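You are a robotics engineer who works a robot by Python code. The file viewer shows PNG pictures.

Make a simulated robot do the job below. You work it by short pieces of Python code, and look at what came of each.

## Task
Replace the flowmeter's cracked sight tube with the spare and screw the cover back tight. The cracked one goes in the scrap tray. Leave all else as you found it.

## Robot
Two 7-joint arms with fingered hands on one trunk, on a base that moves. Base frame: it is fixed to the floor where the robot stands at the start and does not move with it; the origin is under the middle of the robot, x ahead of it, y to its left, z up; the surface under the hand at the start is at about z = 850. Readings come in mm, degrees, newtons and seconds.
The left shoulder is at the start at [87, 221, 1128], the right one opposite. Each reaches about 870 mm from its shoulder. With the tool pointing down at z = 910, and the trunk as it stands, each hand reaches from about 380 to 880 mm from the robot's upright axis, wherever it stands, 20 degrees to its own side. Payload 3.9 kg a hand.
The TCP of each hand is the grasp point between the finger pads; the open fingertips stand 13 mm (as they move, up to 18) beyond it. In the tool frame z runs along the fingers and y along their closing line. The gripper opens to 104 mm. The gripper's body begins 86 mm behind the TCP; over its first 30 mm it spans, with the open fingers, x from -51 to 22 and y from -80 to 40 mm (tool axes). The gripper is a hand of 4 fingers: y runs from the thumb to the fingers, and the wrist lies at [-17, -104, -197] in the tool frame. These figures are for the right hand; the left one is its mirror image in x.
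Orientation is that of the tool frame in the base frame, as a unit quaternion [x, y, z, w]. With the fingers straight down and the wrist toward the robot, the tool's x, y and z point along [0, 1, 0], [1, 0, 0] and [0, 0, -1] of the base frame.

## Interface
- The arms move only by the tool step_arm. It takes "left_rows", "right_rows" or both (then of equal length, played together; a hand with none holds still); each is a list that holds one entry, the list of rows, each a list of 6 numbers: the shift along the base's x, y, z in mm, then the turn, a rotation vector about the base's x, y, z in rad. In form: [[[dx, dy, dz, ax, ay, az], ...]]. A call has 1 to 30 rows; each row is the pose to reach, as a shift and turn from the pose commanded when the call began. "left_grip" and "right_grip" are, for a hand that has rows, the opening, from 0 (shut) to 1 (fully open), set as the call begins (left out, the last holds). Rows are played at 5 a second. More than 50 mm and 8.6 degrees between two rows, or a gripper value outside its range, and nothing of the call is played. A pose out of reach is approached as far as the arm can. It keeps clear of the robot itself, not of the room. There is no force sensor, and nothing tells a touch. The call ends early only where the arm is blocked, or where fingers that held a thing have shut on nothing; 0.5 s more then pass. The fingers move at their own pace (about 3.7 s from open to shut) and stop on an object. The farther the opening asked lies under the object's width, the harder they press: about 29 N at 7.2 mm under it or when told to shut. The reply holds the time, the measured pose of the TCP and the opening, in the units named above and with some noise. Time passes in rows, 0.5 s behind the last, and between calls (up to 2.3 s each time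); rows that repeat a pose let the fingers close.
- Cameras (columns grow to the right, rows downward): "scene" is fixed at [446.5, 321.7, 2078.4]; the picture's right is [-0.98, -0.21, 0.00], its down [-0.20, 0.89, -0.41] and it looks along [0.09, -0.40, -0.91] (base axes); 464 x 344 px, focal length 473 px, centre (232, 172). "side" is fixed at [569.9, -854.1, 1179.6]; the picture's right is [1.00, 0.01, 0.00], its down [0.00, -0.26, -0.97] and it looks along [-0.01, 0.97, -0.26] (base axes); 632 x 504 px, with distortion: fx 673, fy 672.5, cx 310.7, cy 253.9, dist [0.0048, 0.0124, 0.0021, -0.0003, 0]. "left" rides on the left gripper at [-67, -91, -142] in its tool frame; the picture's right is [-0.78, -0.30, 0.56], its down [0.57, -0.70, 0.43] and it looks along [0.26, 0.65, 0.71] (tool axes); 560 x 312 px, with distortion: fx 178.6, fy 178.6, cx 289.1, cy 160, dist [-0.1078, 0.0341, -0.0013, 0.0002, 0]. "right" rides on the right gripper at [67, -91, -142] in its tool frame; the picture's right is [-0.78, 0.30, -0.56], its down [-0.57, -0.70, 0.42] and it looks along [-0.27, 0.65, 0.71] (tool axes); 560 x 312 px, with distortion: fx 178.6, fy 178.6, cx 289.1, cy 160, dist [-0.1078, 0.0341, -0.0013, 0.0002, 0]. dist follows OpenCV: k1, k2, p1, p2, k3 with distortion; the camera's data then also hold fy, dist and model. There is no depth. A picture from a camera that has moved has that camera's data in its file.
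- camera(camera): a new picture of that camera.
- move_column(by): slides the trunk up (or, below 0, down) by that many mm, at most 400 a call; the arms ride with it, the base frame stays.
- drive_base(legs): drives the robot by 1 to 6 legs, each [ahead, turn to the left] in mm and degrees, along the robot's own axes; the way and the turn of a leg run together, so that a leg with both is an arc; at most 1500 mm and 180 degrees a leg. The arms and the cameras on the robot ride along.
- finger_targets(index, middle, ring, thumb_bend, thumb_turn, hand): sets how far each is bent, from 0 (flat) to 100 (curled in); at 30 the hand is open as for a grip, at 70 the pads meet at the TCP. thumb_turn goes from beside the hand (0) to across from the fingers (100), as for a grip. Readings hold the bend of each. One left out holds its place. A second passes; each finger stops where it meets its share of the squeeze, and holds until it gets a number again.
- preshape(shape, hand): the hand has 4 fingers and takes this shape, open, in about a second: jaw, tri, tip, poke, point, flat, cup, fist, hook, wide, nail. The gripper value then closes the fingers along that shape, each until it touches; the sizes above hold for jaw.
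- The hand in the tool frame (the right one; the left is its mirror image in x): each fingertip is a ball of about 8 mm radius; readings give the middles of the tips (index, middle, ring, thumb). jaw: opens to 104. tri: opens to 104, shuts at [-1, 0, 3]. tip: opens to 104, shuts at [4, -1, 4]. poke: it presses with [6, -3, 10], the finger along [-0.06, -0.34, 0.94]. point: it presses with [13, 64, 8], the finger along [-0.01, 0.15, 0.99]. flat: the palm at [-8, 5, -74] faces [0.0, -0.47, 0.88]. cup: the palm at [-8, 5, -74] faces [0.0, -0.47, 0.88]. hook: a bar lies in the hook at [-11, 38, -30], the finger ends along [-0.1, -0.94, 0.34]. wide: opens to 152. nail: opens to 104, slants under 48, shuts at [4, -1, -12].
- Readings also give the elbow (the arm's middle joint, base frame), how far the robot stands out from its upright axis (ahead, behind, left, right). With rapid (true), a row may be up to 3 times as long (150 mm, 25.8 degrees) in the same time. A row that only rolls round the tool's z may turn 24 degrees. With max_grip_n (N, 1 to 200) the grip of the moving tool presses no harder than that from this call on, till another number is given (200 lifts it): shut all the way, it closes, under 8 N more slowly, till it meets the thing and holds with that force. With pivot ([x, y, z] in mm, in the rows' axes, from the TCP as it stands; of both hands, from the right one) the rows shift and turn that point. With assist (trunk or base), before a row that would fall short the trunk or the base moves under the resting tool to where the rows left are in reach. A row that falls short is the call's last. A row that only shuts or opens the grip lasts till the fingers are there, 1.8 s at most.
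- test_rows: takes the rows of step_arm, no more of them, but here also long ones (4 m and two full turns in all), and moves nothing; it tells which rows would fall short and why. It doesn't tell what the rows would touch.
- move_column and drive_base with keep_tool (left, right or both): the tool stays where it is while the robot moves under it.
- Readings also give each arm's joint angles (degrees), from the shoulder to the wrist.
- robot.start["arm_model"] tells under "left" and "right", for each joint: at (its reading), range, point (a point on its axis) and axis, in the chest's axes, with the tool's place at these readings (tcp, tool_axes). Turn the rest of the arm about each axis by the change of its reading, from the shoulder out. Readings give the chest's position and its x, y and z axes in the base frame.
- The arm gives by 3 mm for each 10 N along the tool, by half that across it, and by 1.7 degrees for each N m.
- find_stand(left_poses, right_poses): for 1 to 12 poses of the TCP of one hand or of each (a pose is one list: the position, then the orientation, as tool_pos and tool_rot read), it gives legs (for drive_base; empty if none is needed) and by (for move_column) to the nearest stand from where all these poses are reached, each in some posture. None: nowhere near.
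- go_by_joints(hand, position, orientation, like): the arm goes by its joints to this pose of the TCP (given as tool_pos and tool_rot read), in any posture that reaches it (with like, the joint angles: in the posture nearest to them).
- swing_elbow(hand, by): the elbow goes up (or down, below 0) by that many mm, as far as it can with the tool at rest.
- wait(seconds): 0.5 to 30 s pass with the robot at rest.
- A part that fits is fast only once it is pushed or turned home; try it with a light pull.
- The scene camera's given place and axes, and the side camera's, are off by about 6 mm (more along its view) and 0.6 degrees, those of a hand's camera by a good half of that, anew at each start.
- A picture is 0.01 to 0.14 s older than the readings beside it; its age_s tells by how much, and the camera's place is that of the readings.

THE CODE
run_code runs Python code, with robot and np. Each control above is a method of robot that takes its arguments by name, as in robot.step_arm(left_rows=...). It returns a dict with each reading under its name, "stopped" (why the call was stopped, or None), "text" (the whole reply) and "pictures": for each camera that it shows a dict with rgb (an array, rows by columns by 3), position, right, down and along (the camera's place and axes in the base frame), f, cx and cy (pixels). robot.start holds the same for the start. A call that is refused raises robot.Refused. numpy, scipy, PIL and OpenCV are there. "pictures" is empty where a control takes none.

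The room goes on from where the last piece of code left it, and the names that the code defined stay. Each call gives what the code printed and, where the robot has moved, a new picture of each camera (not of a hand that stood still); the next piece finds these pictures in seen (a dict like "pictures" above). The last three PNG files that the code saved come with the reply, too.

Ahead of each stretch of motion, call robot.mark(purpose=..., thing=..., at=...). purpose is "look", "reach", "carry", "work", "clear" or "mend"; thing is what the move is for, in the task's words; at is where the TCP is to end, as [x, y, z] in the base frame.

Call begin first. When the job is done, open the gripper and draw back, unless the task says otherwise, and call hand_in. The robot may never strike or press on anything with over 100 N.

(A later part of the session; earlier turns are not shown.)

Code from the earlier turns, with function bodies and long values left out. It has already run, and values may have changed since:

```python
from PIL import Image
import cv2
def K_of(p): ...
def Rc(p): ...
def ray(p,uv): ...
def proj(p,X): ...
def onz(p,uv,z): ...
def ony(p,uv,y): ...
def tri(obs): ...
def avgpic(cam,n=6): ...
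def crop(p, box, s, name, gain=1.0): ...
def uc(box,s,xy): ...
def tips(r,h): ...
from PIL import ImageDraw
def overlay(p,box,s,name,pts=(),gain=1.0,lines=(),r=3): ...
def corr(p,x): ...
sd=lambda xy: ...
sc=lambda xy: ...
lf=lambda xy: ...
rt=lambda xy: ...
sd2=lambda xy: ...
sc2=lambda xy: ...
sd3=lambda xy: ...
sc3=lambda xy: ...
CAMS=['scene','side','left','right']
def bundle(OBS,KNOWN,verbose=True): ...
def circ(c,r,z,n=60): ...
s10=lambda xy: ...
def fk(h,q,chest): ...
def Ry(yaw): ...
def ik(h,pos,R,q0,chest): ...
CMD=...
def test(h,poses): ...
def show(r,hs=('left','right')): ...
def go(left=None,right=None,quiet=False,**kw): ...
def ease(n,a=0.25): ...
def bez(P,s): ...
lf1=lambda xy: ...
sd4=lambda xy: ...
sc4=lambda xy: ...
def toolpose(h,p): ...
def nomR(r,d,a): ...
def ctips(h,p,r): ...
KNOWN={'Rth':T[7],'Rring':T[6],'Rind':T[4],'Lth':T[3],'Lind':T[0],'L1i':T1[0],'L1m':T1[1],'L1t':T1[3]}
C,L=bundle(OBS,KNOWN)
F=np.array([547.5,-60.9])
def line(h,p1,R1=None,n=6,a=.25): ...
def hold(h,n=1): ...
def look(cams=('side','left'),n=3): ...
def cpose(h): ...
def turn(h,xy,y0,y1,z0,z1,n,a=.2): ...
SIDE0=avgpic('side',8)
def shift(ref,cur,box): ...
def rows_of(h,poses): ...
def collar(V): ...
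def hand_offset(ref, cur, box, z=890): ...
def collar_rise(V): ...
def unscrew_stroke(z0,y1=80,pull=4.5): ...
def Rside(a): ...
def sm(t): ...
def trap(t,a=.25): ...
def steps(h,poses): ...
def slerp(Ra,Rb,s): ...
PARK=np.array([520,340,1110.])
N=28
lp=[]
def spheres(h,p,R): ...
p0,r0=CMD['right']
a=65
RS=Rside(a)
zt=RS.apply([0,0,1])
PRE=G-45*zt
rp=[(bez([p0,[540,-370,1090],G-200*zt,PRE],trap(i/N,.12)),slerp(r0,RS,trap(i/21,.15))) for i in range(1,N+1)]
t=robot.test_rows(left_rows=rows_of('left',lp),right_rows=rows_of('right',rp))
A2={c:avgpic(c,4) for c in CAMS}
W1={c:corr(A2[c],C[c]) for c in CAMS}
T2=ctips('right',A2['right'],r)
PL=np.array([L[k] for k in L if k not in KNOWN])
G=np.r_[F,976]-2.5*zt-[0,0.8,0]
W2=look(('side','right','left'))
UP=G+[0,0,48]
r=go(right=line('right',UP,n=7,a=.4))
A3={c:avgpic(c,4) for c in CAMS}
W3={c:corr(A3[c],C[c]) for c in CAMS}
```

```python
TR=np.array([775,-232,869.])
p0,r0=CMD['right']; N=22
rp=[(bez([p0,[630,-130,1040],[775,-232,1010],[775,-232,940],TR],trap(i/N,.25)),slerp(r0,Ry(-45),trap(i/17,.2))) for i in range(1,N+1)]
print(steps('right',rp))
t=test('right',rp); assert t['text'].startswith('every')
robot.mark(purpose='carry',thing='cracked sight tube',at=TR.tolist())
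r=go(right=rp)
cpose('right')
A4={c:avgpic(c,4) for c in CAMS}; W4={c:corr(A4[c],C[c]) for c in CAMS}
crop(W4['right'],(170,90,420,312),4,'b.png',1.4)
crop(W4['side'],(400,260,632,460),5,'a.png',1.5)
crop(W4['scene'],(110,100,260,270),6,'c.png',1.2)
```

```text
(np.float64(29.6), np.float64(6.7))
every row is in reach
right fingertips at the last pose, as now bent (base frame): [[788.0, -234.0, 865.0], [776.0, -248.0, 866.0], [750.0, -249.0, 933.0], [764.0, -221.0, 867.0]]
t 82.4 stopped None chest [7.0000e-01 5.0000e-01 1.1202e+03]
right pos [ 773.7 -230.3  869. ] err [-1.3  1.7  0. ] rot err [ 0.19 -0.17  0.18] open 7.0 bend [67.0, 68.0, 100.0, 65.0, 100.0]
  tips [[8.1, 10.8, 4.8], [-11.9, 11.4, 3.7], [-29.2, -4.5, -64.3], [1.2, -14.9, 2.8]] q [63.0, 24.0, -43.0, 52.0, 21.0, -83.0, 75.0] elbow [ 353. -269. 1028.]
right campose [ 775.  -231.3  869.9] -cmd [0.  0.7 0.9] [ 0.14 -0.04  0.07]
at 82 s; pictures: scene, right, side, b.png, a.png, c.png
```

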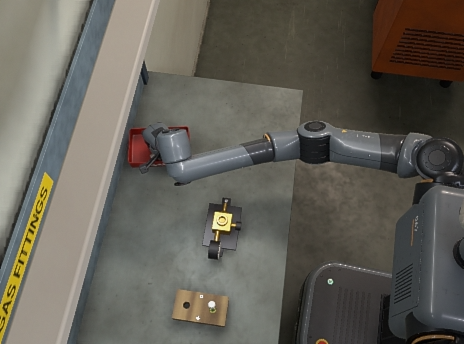

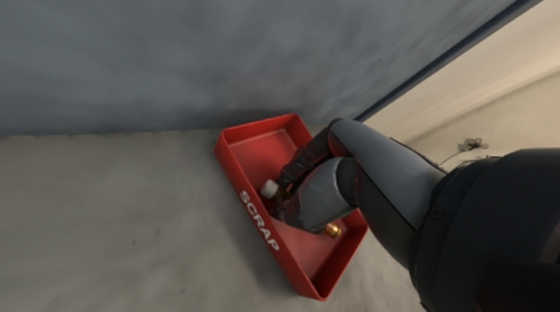

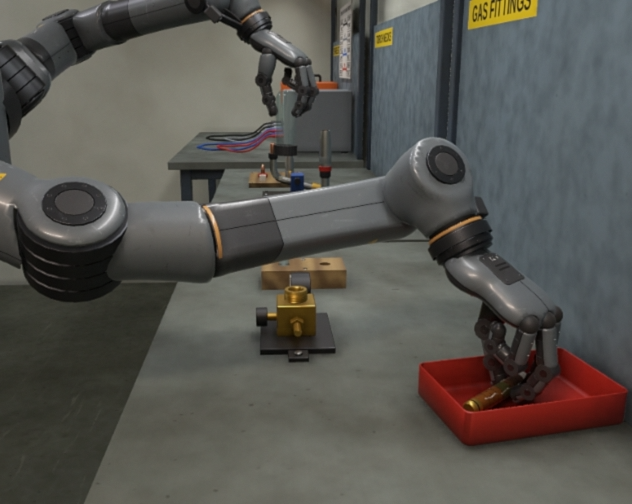

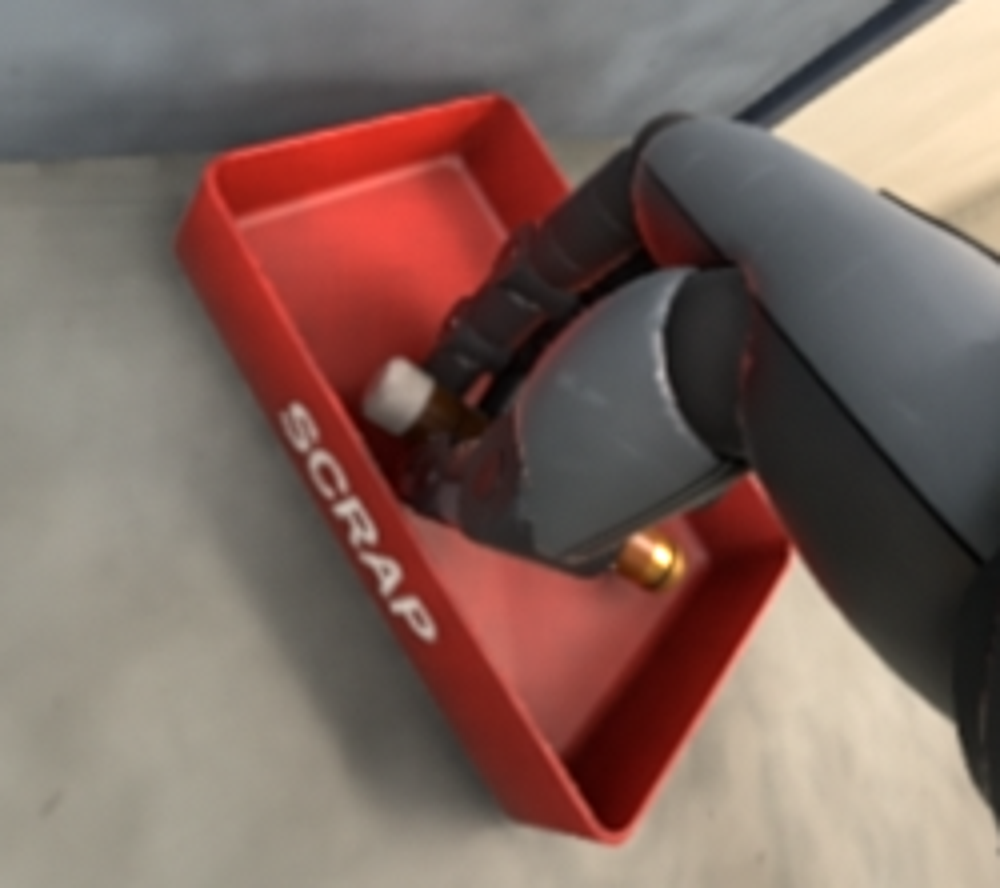

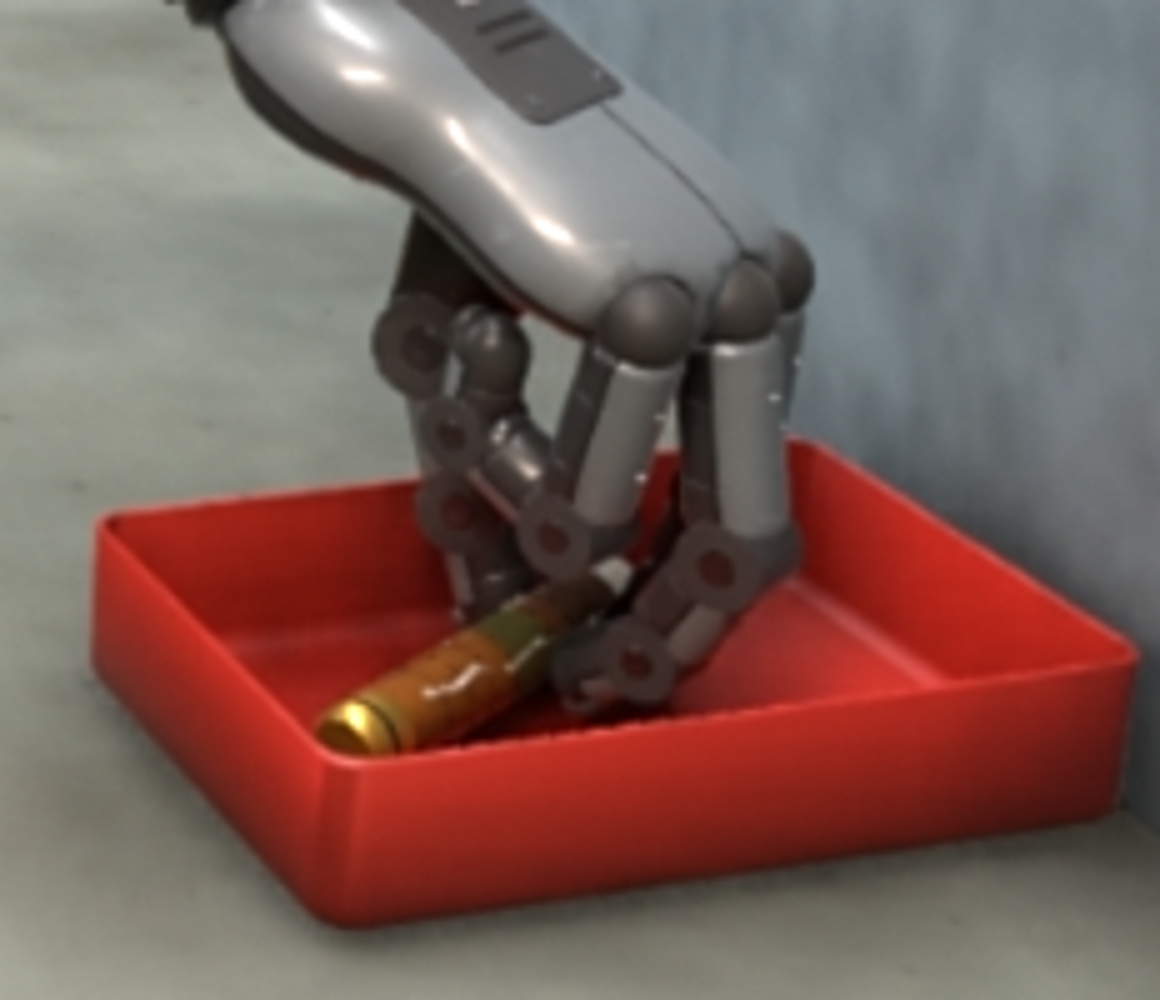

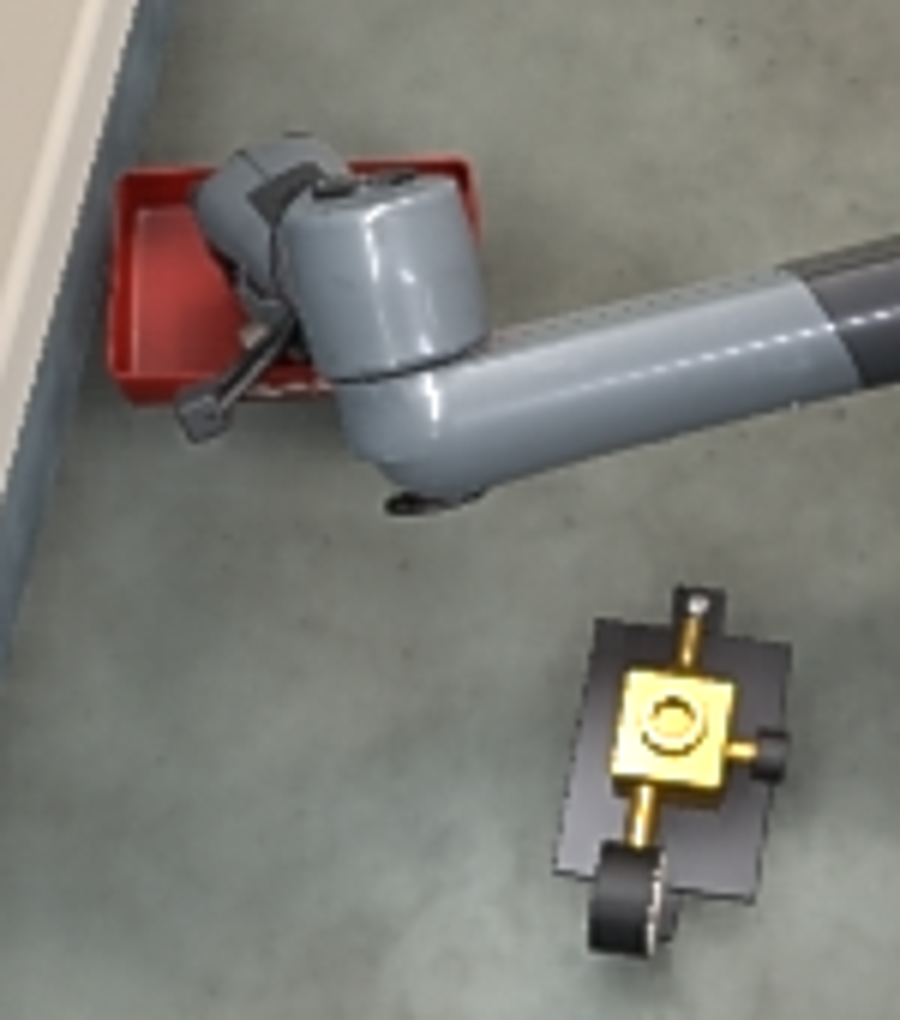

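```python
robot.mark(purpose='clear',thing='cracked sight tube',at=TR.tolist())
go(right=hold('right'),right_grip=0.25)
RT=Ry(36); SPXY=np.array([522.6,156.4]); OFF=RT.apply([-1.5,1.2,0])
GS=np.r_[SPXY,938]-OFF
p0,r0=CMD['right']; N=21
rp=[(bez([p0,p0+[0,0,110],[760,-210,1040],[560,90,1040],GS+[0,0,100],GS+[0,0,40]],trap(i/N,.2)),slerp(r0,RT,trap((i-3)/17,.2))) for i in range(1,N+1)]
print(steps('right',rp),[p.round().tolist() for p,_ in rp[:6]])
t=test('right',rp); assert t['text'].startswith('every')
robot.mark(purpose='reach',thing='spare sight tube',at=GS.round(1).tolist())
r=go(right=rp,right_grip=0.3)
cpose('right')
A5={c:avgpic(c,4) for c in CAMS}; W5={c:corr(A5[c],C[c]) for c in CAMS}; R_A5=r
T5=ctips('right',A5['right'],r)
overlay(W5['right'],(190,130,330,270),7,'b.png',np.vstack([PL,T5]),1.2,lines=[circ(SPXY,8.2,952),circ(SPXY,7.5,881.5)])
overlay(W5['side'],(225,150,345,300),7,'a.png',T5,1.5,lines=[circ(SPXY,8.2,952),circ(SPXY,7.5,881.5)])
overlay(W5['left'],(355,80,475,200),8,'c.png',np.vstack([PL,T5]),1.2,lines=[circ(SPXY,8.2,952),circ(SPXY,7.5,881.5)])
```

```text
t 83.8 stopped None chest [5.0000e-01 4.0000e-01 1.1202e+03]
right pos [ 774.  -232.1  870. ] err [-1.  -0.1  1. ] rot err [ 0.09 -0.21  0.03] open 24.3 bend [60.0, 60.0, 95.0, 61.0, 100.0]
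  tips [[9.6, 21.5, 4.1], [-10.8, 21.1, 3.7], [-29.7, -6.8, -55.4], [0.7, -22.4, 3.0]] q [63.0, 24.0, -43.0, 52.0, 21.0, -83.0, 75.0] elbow [ 353. -269. 1028.]
(np.float64(48.2), np.float64(6.0)) [[775.0, -232.0, 873.0], [775.0, -232.0, 884.0], [774.0, -231.0, 902.0], [771.0, -226.0, 925.0], [764.0, -215.0, 949.0], [752.0, -198.0, 970.0]]
every row is in reach
right fingertips at the last pose, as now bent (base frame): [[532.0, 177.0, 975.0], [544.0, 161.0, 975.0], [532.0, 129.0, 1034.0], [503.0, 144.0, 976.0]]
t 88.3 stopped None chest [ 0.0000e+00 -7.0000e-01  1.1191e+03]
right pos [521.2 158.6 978.6] err [0.5 1.7 0.6] rot err [-0.05 -0.1   0.1 ] open 28.1 bend [58.0, 58.0, 95.0, 60.0, 100.0]
  tips [[8.3, 23.5, 4.2], [-11.2, 23.0, 3.9], [-30.5, -6.7, -54.2], [0.2, -24.0, 3.1]] q [64.0, 15.0, -51.0, 104.0, 40.0, -90.0, 46.0] elbow [ 353. -216. 1017.]
right campose [520.9 158.6 980.4] -cmd [0.1 1.7 2.4] [-0.14 -0.07  0.13]
at 88 s; pictures: scene, right, side, b.png, a.png, c.png
```

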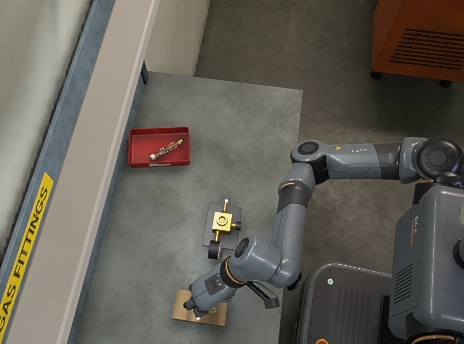

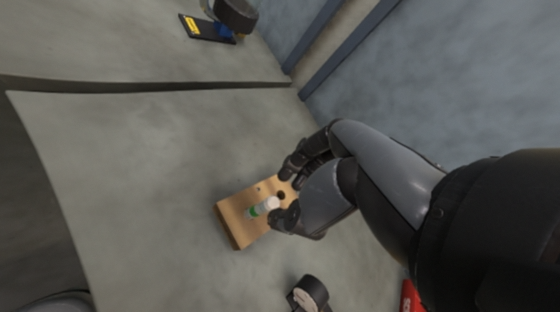

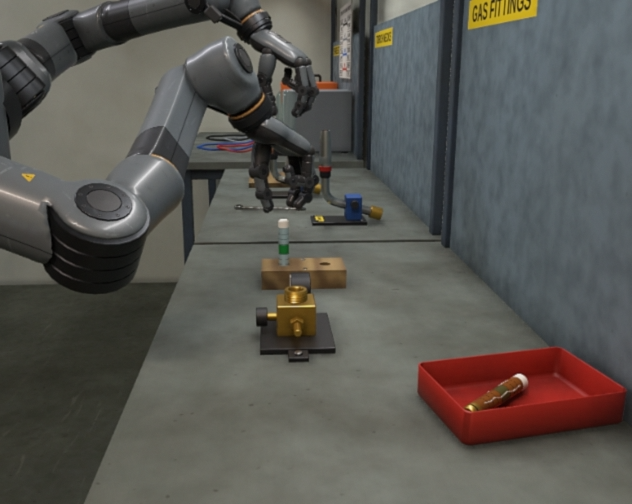

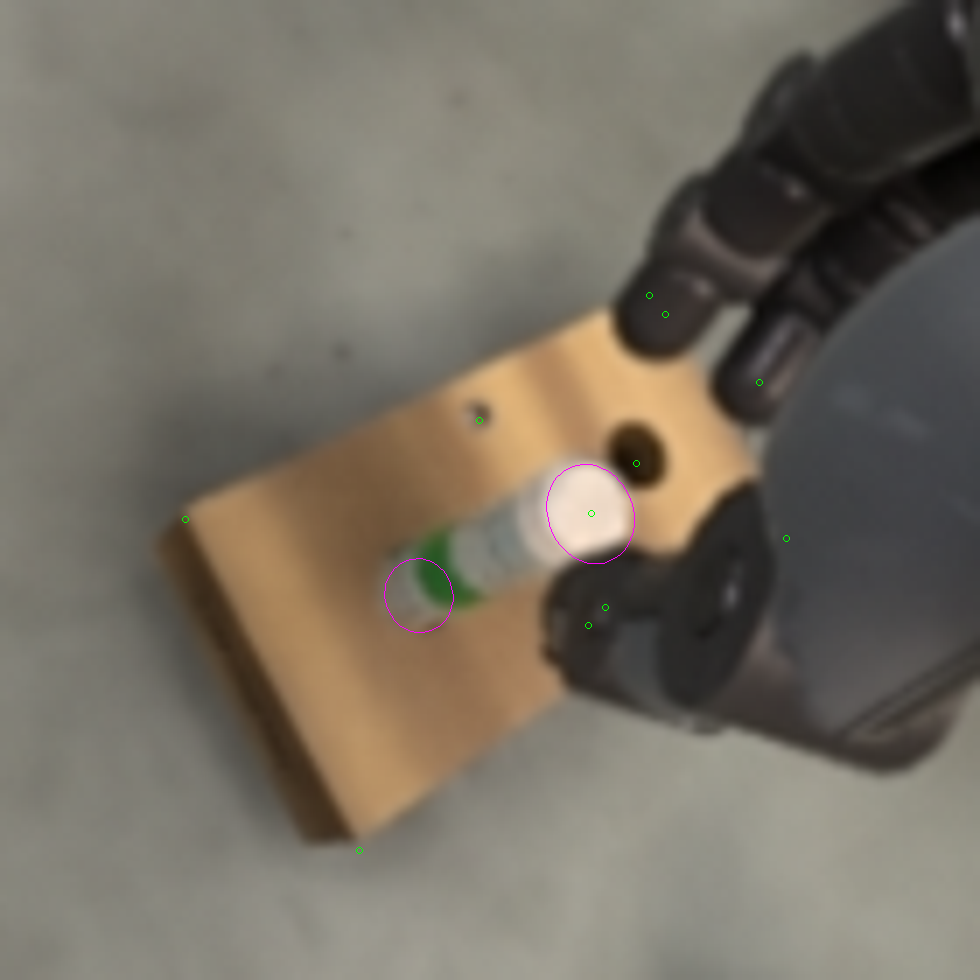

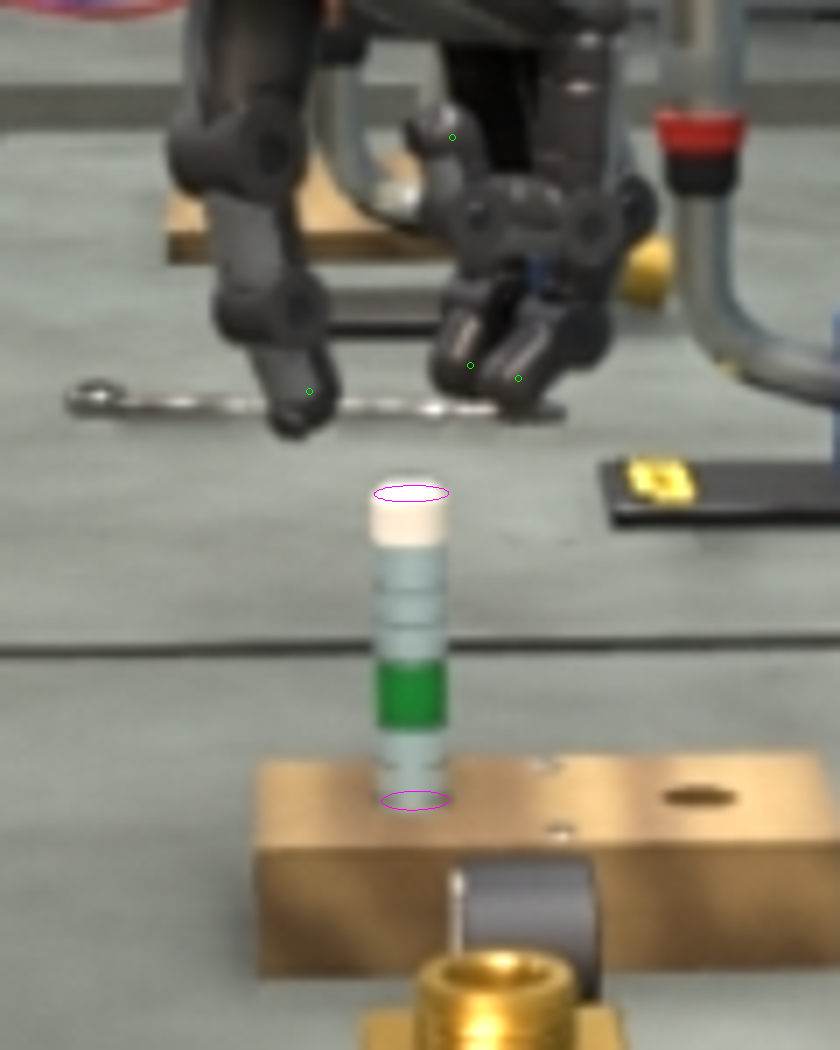

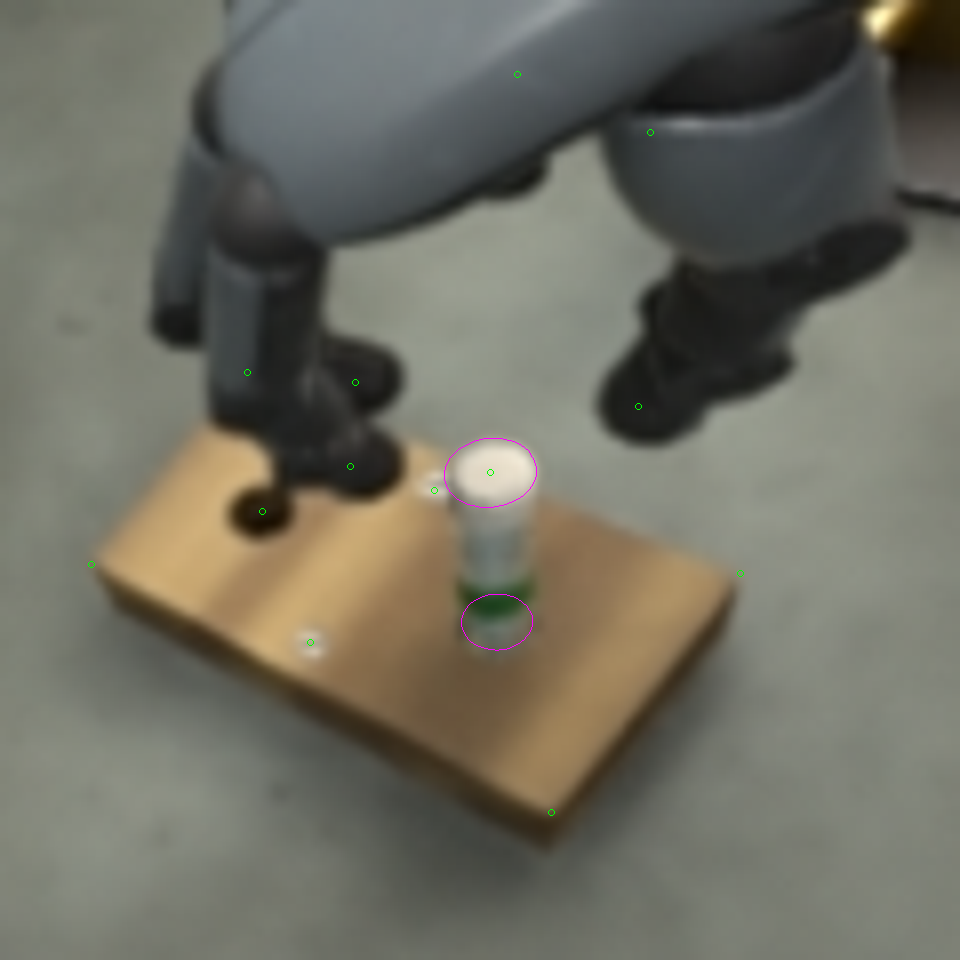

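```python
GS2=GS+[0.7,-0.8,-1]
robot.mark(purpose='reach',thing='spare sight tube',at=GS2.round(1).tolist())
go(right=line('right',GS2,n=5))
r=go(right=hold('right'),right_grip=0.0,max_grip_n=16)
cpose('right')
A6={c:avgpic(c,4) for c in CAMS}; W6={c:corr(A6[c],C[c]) for c in CAMS}
overlay(W6['right'],(200,130,340,270),7,'b.png',[],1.4,lines=[circ(SPXY,8.2,952),circ(SPXY,7.5,881.5)])
overlay(W6['side'],(225,150,345,300),7,'a.png',[],1.5,lines=[circ(SPXY,8.2,952),circ(SPXY,7.5,881.5)])
overlay(W6['left'],(355,80,475,200),8,'c.png',[],1.2,lines=[circ(SPXY,8.2,952),circ(SPXY,7.5,881.5)])
print('tray',shift(SIDE0,W6['side'],(412,355,440,400)),shift(SIDE0,W6['side'],(545,342,600,385)))
```

```text
t 89.8 stopped None chest [-1.0000e-01 -7.0000e-01  1.1191e+03]
right pos [522.  156.4 937.6] err [0.6 0.3 0.6] rot err [ 0.  0. -0.] open 28.1 bend [58.0, 58.0, 95.0, 60.0, 100.0]
  tips [[8.3, 23.5, 4.2], [-11.2, 23.0, 3.9], [-30.5, -6.7, -54.2], [0.2, -24.0, 3.1]] q [60.0, 16.0, -54.0, 103.0, 36.0, -86.0, 46.0] elbow [ 348. -226.  997.]
t 91.5 stopped None chest [-1.0000e-01 -7.0000e-01  1.1191e+03]
right pos [521.7 156.7 937.8] err [0.3 0.6 0.8] rot err [ 0.  0. -0.] open 2.4 bend [66.0, 70.0, 98.0, 69.0, 100.0]
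  tips [[7.9, 11.6, 5.3], [-11.7, 8.4, 4.8], [-30.1, -6.4, -58.1], [-0.9, -12.8, 3.3]] q [60.0, 15.0, -54.0, 104.0, 36.0, -86.0, 46.0] elbow [ 348. -226.  997.]
right campose [522.5 156.9 938.3] -cmd [1.  0.8 1.3] [-0.09 -0.14 -0.03]
tray (array([-0.62, -0.33,  0.95]), 3.8) (array([-0.85, -0.34,  0.94]), 3.4)
at 91 s; pictures: scene, right, side, b.png, a.png, c.png
```

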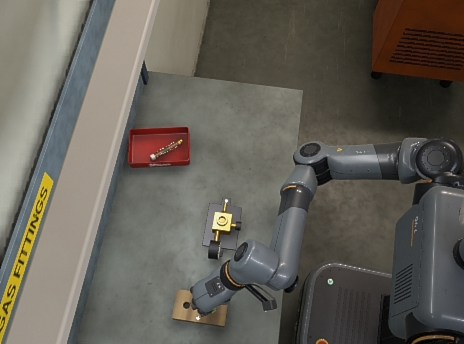

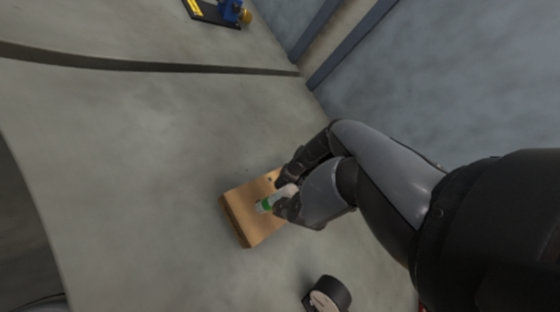

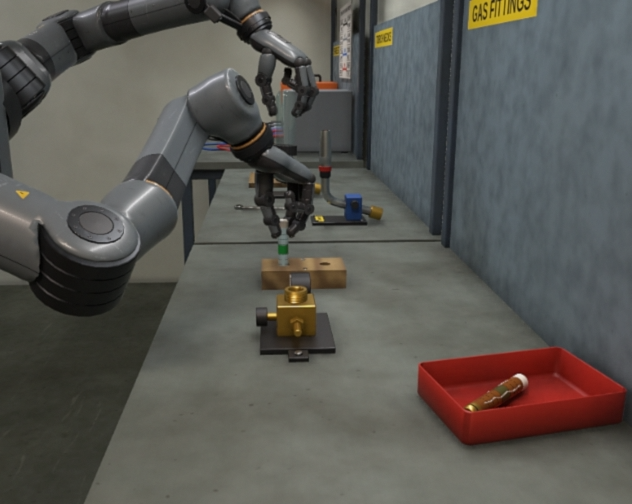

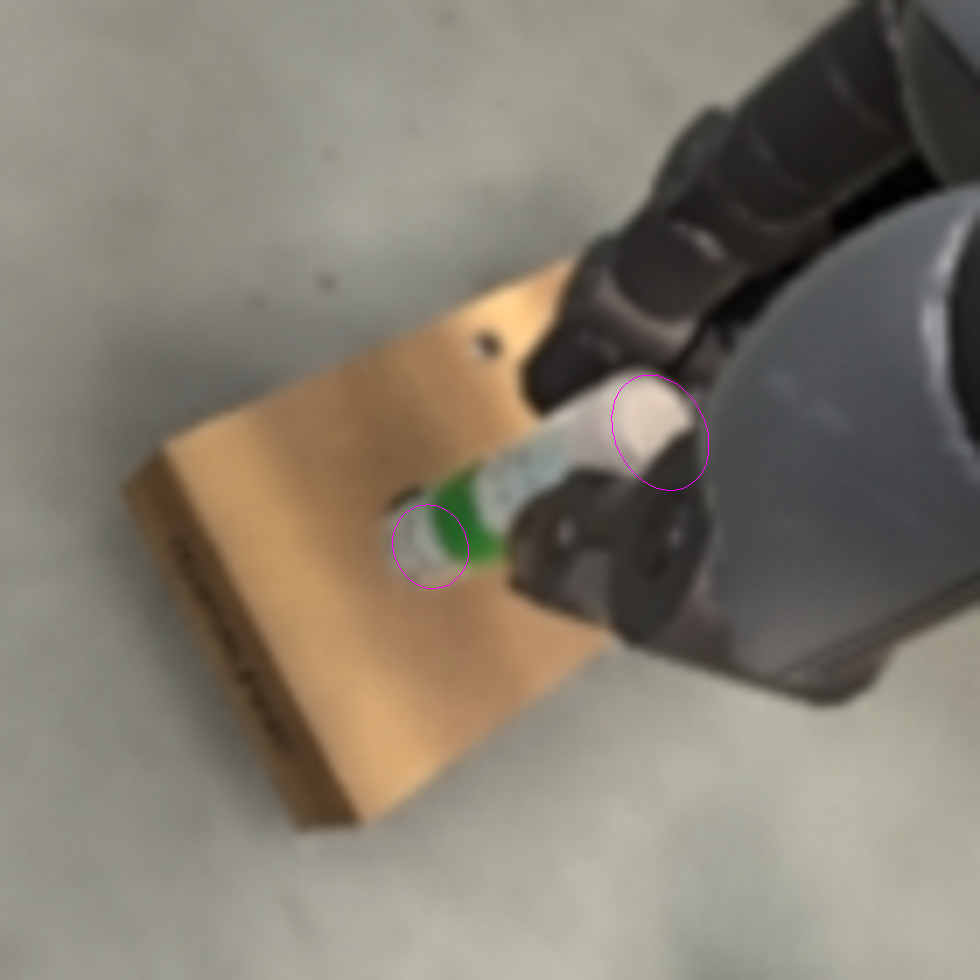

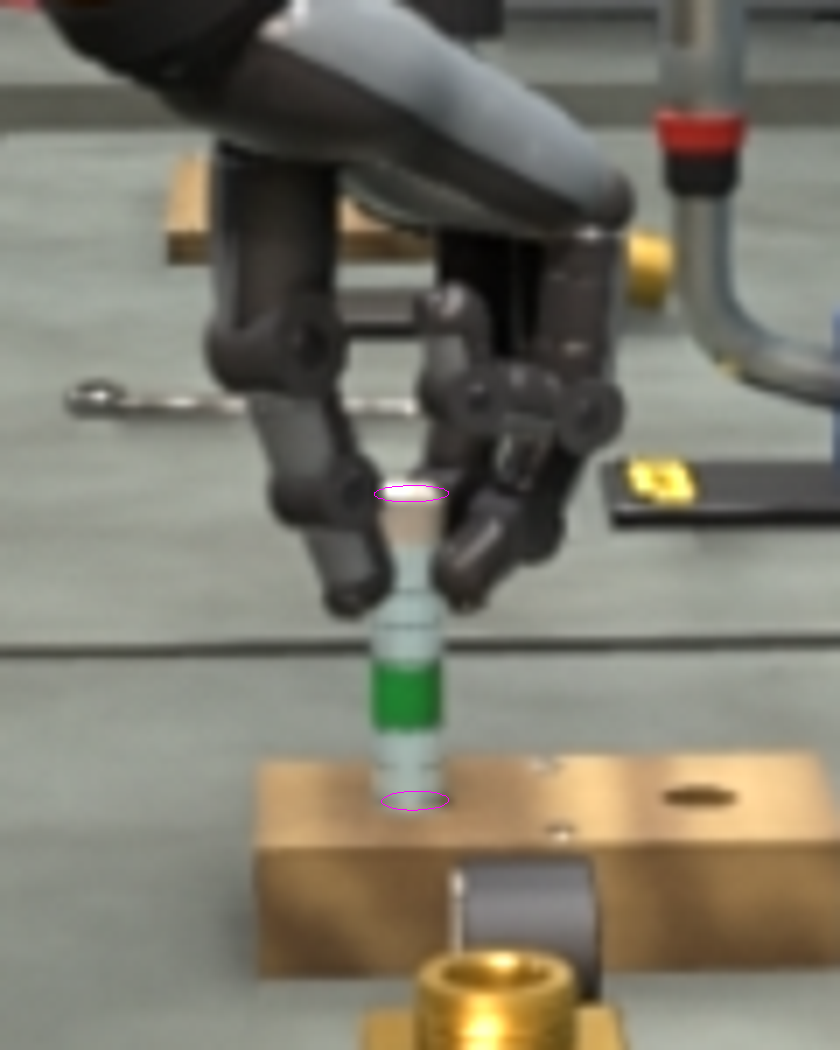

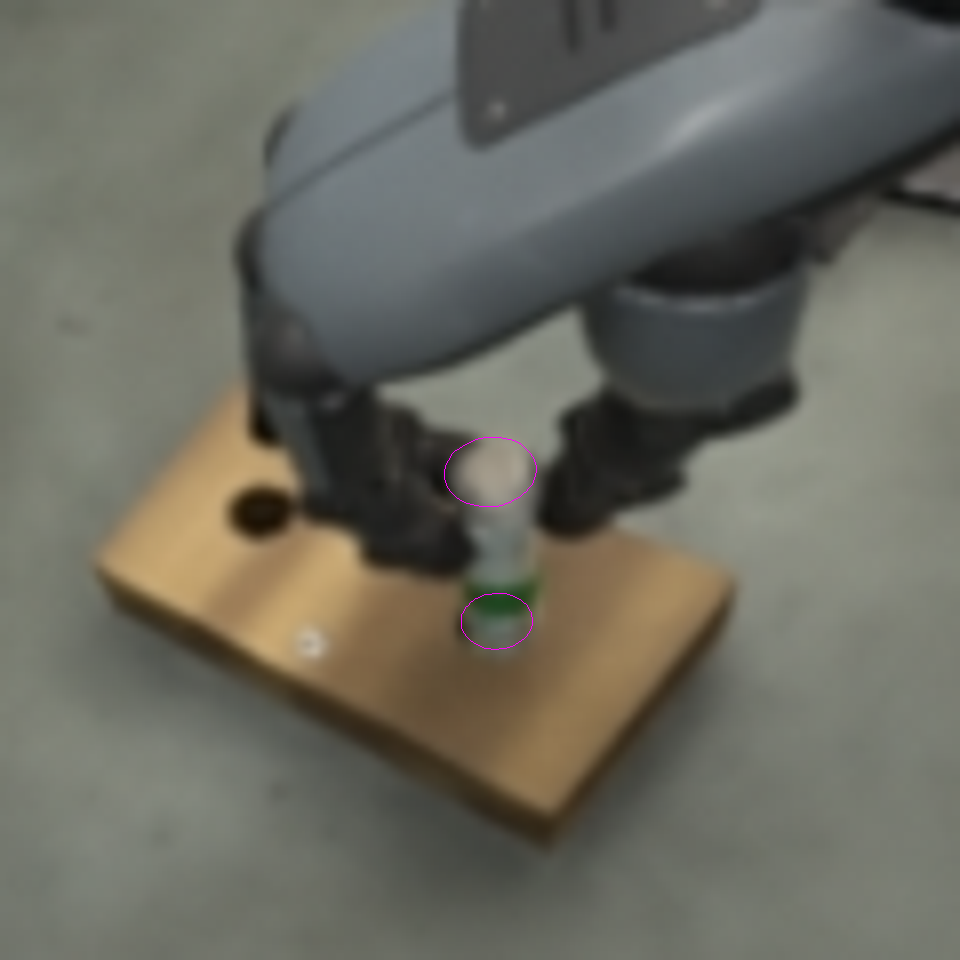

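```python
p0=CMD['right'][0]; OV=np.r_[F+(GS2[:2]-SPXY)+[0.7,0],1010]
N=19; rp=[]
for i in range(1,N+1):
    s=trap((i-5)/12,.35)
    z=p0[2]+(1028-p0[2])*trap(i/10,.35)+(OV[2]-1028)*trap((i-13)/6,.4)
    rp.append((np.r_[p0[:2]+(OV[:2]-p0[:2])*s,z],RT))
print(steps('right',rp),[p.round().tolist() for p,_ in rp])
t=test('right',rp); assert t['text'].startswith('every')
robot.mark(purpose='carry',thing='spare sight tube',at=[OV[0],OV[1],985])
r=go(right=rp)
cpose('right')
def view_seat(n=5):
    A={c:avgpic(c,n) for c in ('side','left','right')}; W={c:corr(A[c],C[c]) for c in A}
    ls=[circ(F,14,914),circ(F,9,914),np.array([np.r_[F,z] for z in np.linspace(914,1030,10)])]
    overlay(W['right'],(220,165,310,255),11,'b.png',[],1.4,lines=ls)
    overlay(W['side'],(260,185,335,315),8,'a.png',[],1.5,lines=ls)
    overlay(W['left'],(455,0,535,90),11,'c.png',[],1.4,lines=ls)
    return W
W7=view_seat()
```

```text
(np.float64(28.1), np.float64(0.0)) [[521.0, 156.0, 939.0], [521.0, 156.0, 945.0], [521.0, 156.0, 955.0], [521.0, 156.0, 968.0], [521.0, 156.0, 982.0], [522.0, 153.0, 996.0], [523.0, 143.0, 1010.0], [525.0, 126.0, 1020.0], [528.0, 103.0, 1026.0], [531.0, 75.0, 1028.0], [534.0, 47.0, 1028.0], [538.0, 20.0, 1028.0], [541.0, -8.0, 1028.0], [544.0, -31.0, 1027.0], [545.0, -48.0, 1024.0], [547.0, -58.0, 1019.0], [547.0, -61.0, 1014.0], [547.0, -61.0, 1011.0], [547.0, -61.0, 1010.0]]
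every row is in reach
right fingertips at the last pose, as now bent (base frame): [[552.0, -47.0, 1006.0], [561.0, -65.0, 1007.0], [559.0, -89.0, 1069.0], [537.0, -69.0, 1008.0]]
t 95.7 stopped None chest [1.1000e+00 1.0000e+00 1.1205e+03]
right pos [ 547.9  -60.5 1010.9] err [0.9 0.7 0.9] rot err [ 0.  0. -0.] open 3.0 bend [66.0, 70.0, 100.0, 68.0, 100.0]
  tips [[7.9, 11.6, 5.3], [-11.9, 7.6, 2.2], [-30.0, -4.6, -64.2], [-1.3, -11.6, 3.1]] q [47.0, 39.0, -27.0, 122.0, 54.0, -94.0, 28.0] elbow [ 304. -360.  994.]
right campose [ 546.6  -60.  1011.4] -cmd [-0.5  1.2  1.4] [-0.13 -0.07 -0.05]
at 96 s; pictures: scene, right, side, b.png, a.png, c.png
```

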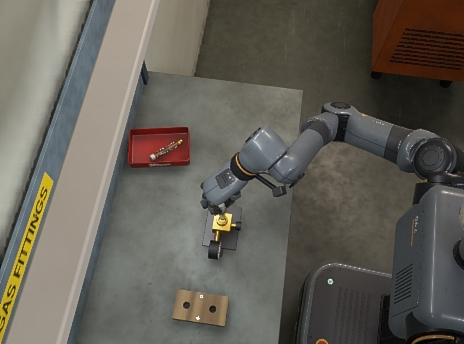

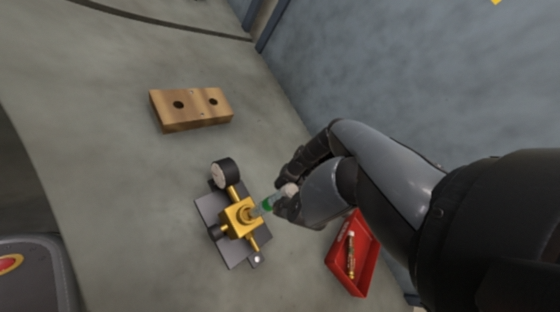

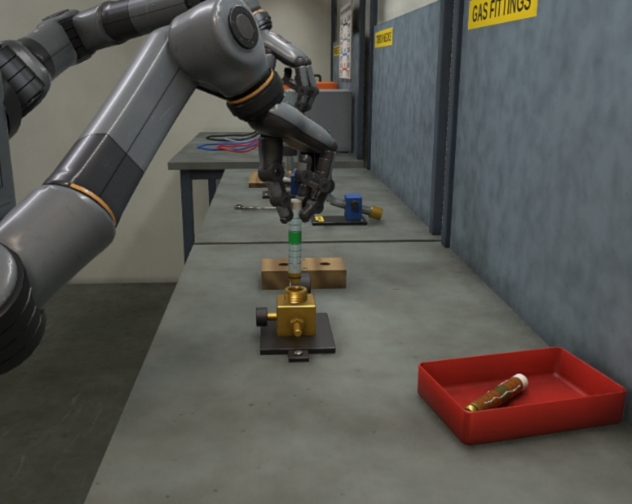

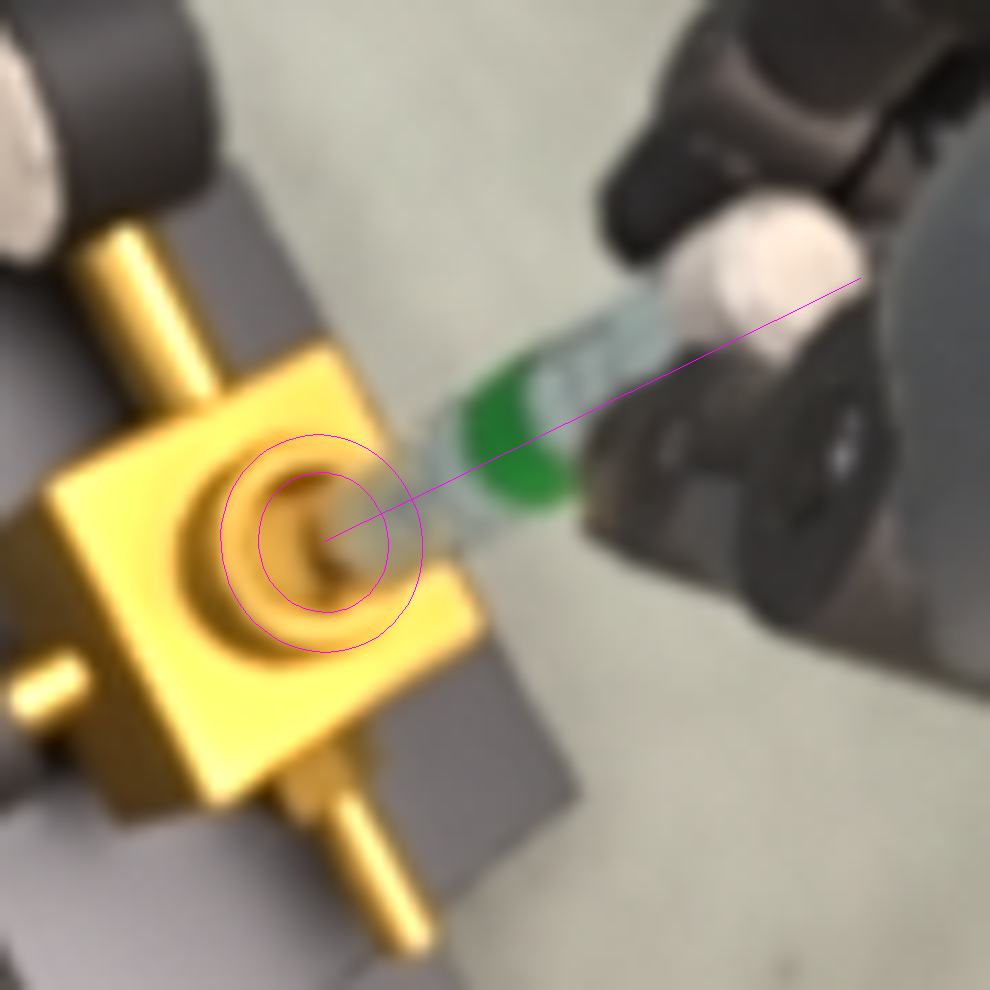

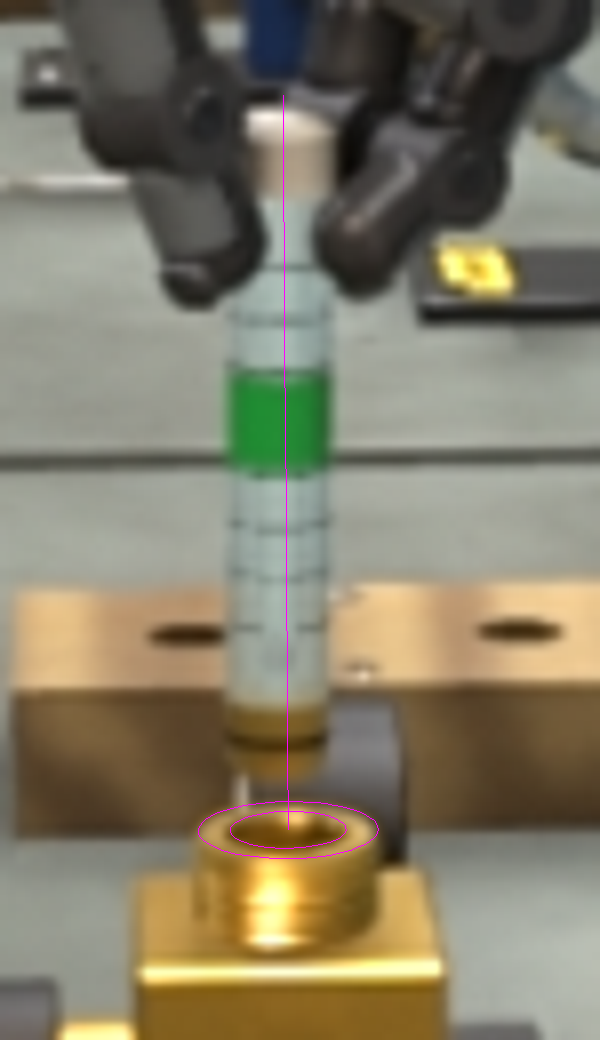

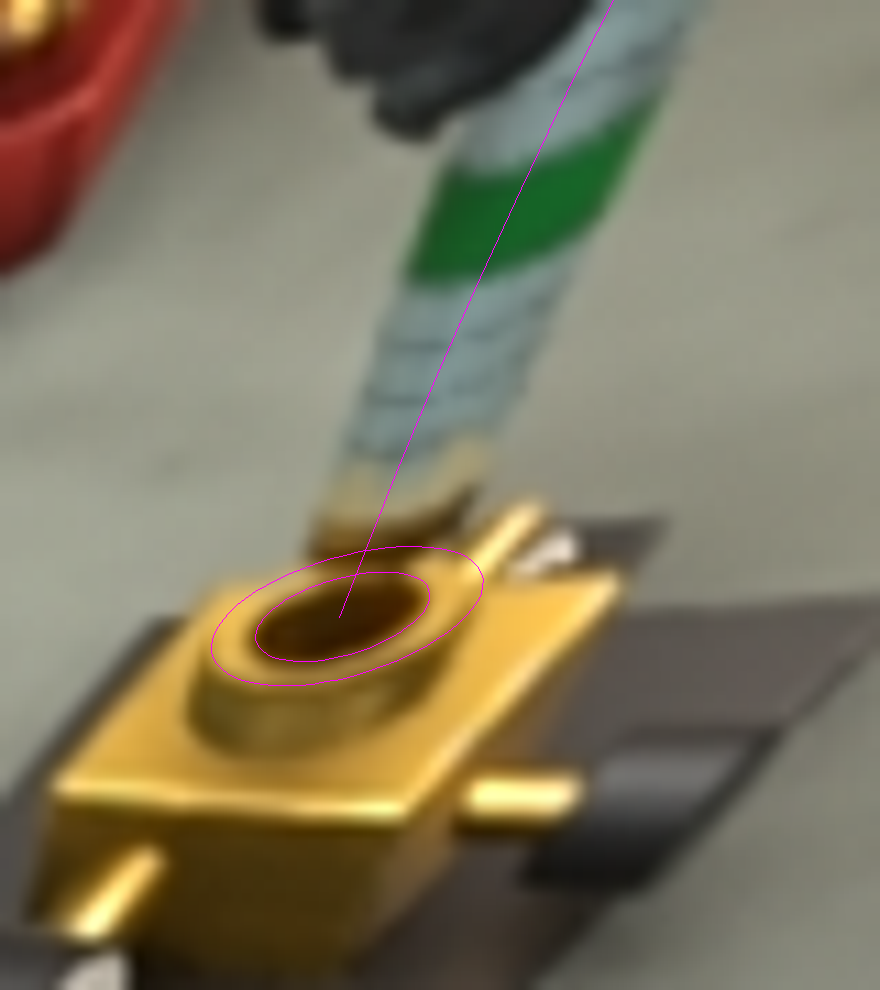

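```python
def rect_plane(p,fn,w,h,gain=1.3):
    uu,vv=np.meshgrid(np.arange(w),np.arange(h)); X=fn(uu.ravel().astype(float),vv.ravel().astype(float))
    uv=proj(p,X).astype(np.float32).reshape(h,w,2)
    return np.clip(cv2.remap(np.asarray(p['rgb'],np.float32),uv[...,0],uv[...,1],cv2.INTER_CUBIC)*gain,0,255).astype(np.uint8)
def rect_vert(p,name,z0=880,z1=1050,s=7,half=25,gain=1.2):
    d=F-np.array(p['position'][:2]); d/=np.linalg.norm(d); e=np.array([d[1],-d[0]])
    w=int(2*half*s*2); h=int((z1-z0)*s)
    im=Image.fromarray(rect_plane(p,lambda u,v:np.c_[F[0]+e[0]*(u/s/2-half),F[1]+e[1]*(u/s/2-half),z1-v/s],w,h,gain)); dr=ImageDraw.Draw(im)
    for k in (-14,-7.5,0,7.5,14):
        for y in range(0,h,16): dr.line([((k+half)*s*2,y),((k+half)*s*2,y+3)],fill=(255,0,255))
    im.save(name); print(name,'right of picture is',e.round(2),'px/mm',2*s)
Wr=corr(avgpic('right',10),C['right'])
rect_vert(Wr,'a.png'); rect_vert(W7['side'],'b.png',gain=1.5); rect_vert(W7['left'],'c.png')
```

```text
a.png right of picture is [-0.01 -1.  ] px/mm 14
b.png right of picture is [1.   0.03] px/mm 14
c.png right of picture is [-0.94 -0.35] px/mm 14
at 96 s; pictures: a.png, b.png, c.png
```

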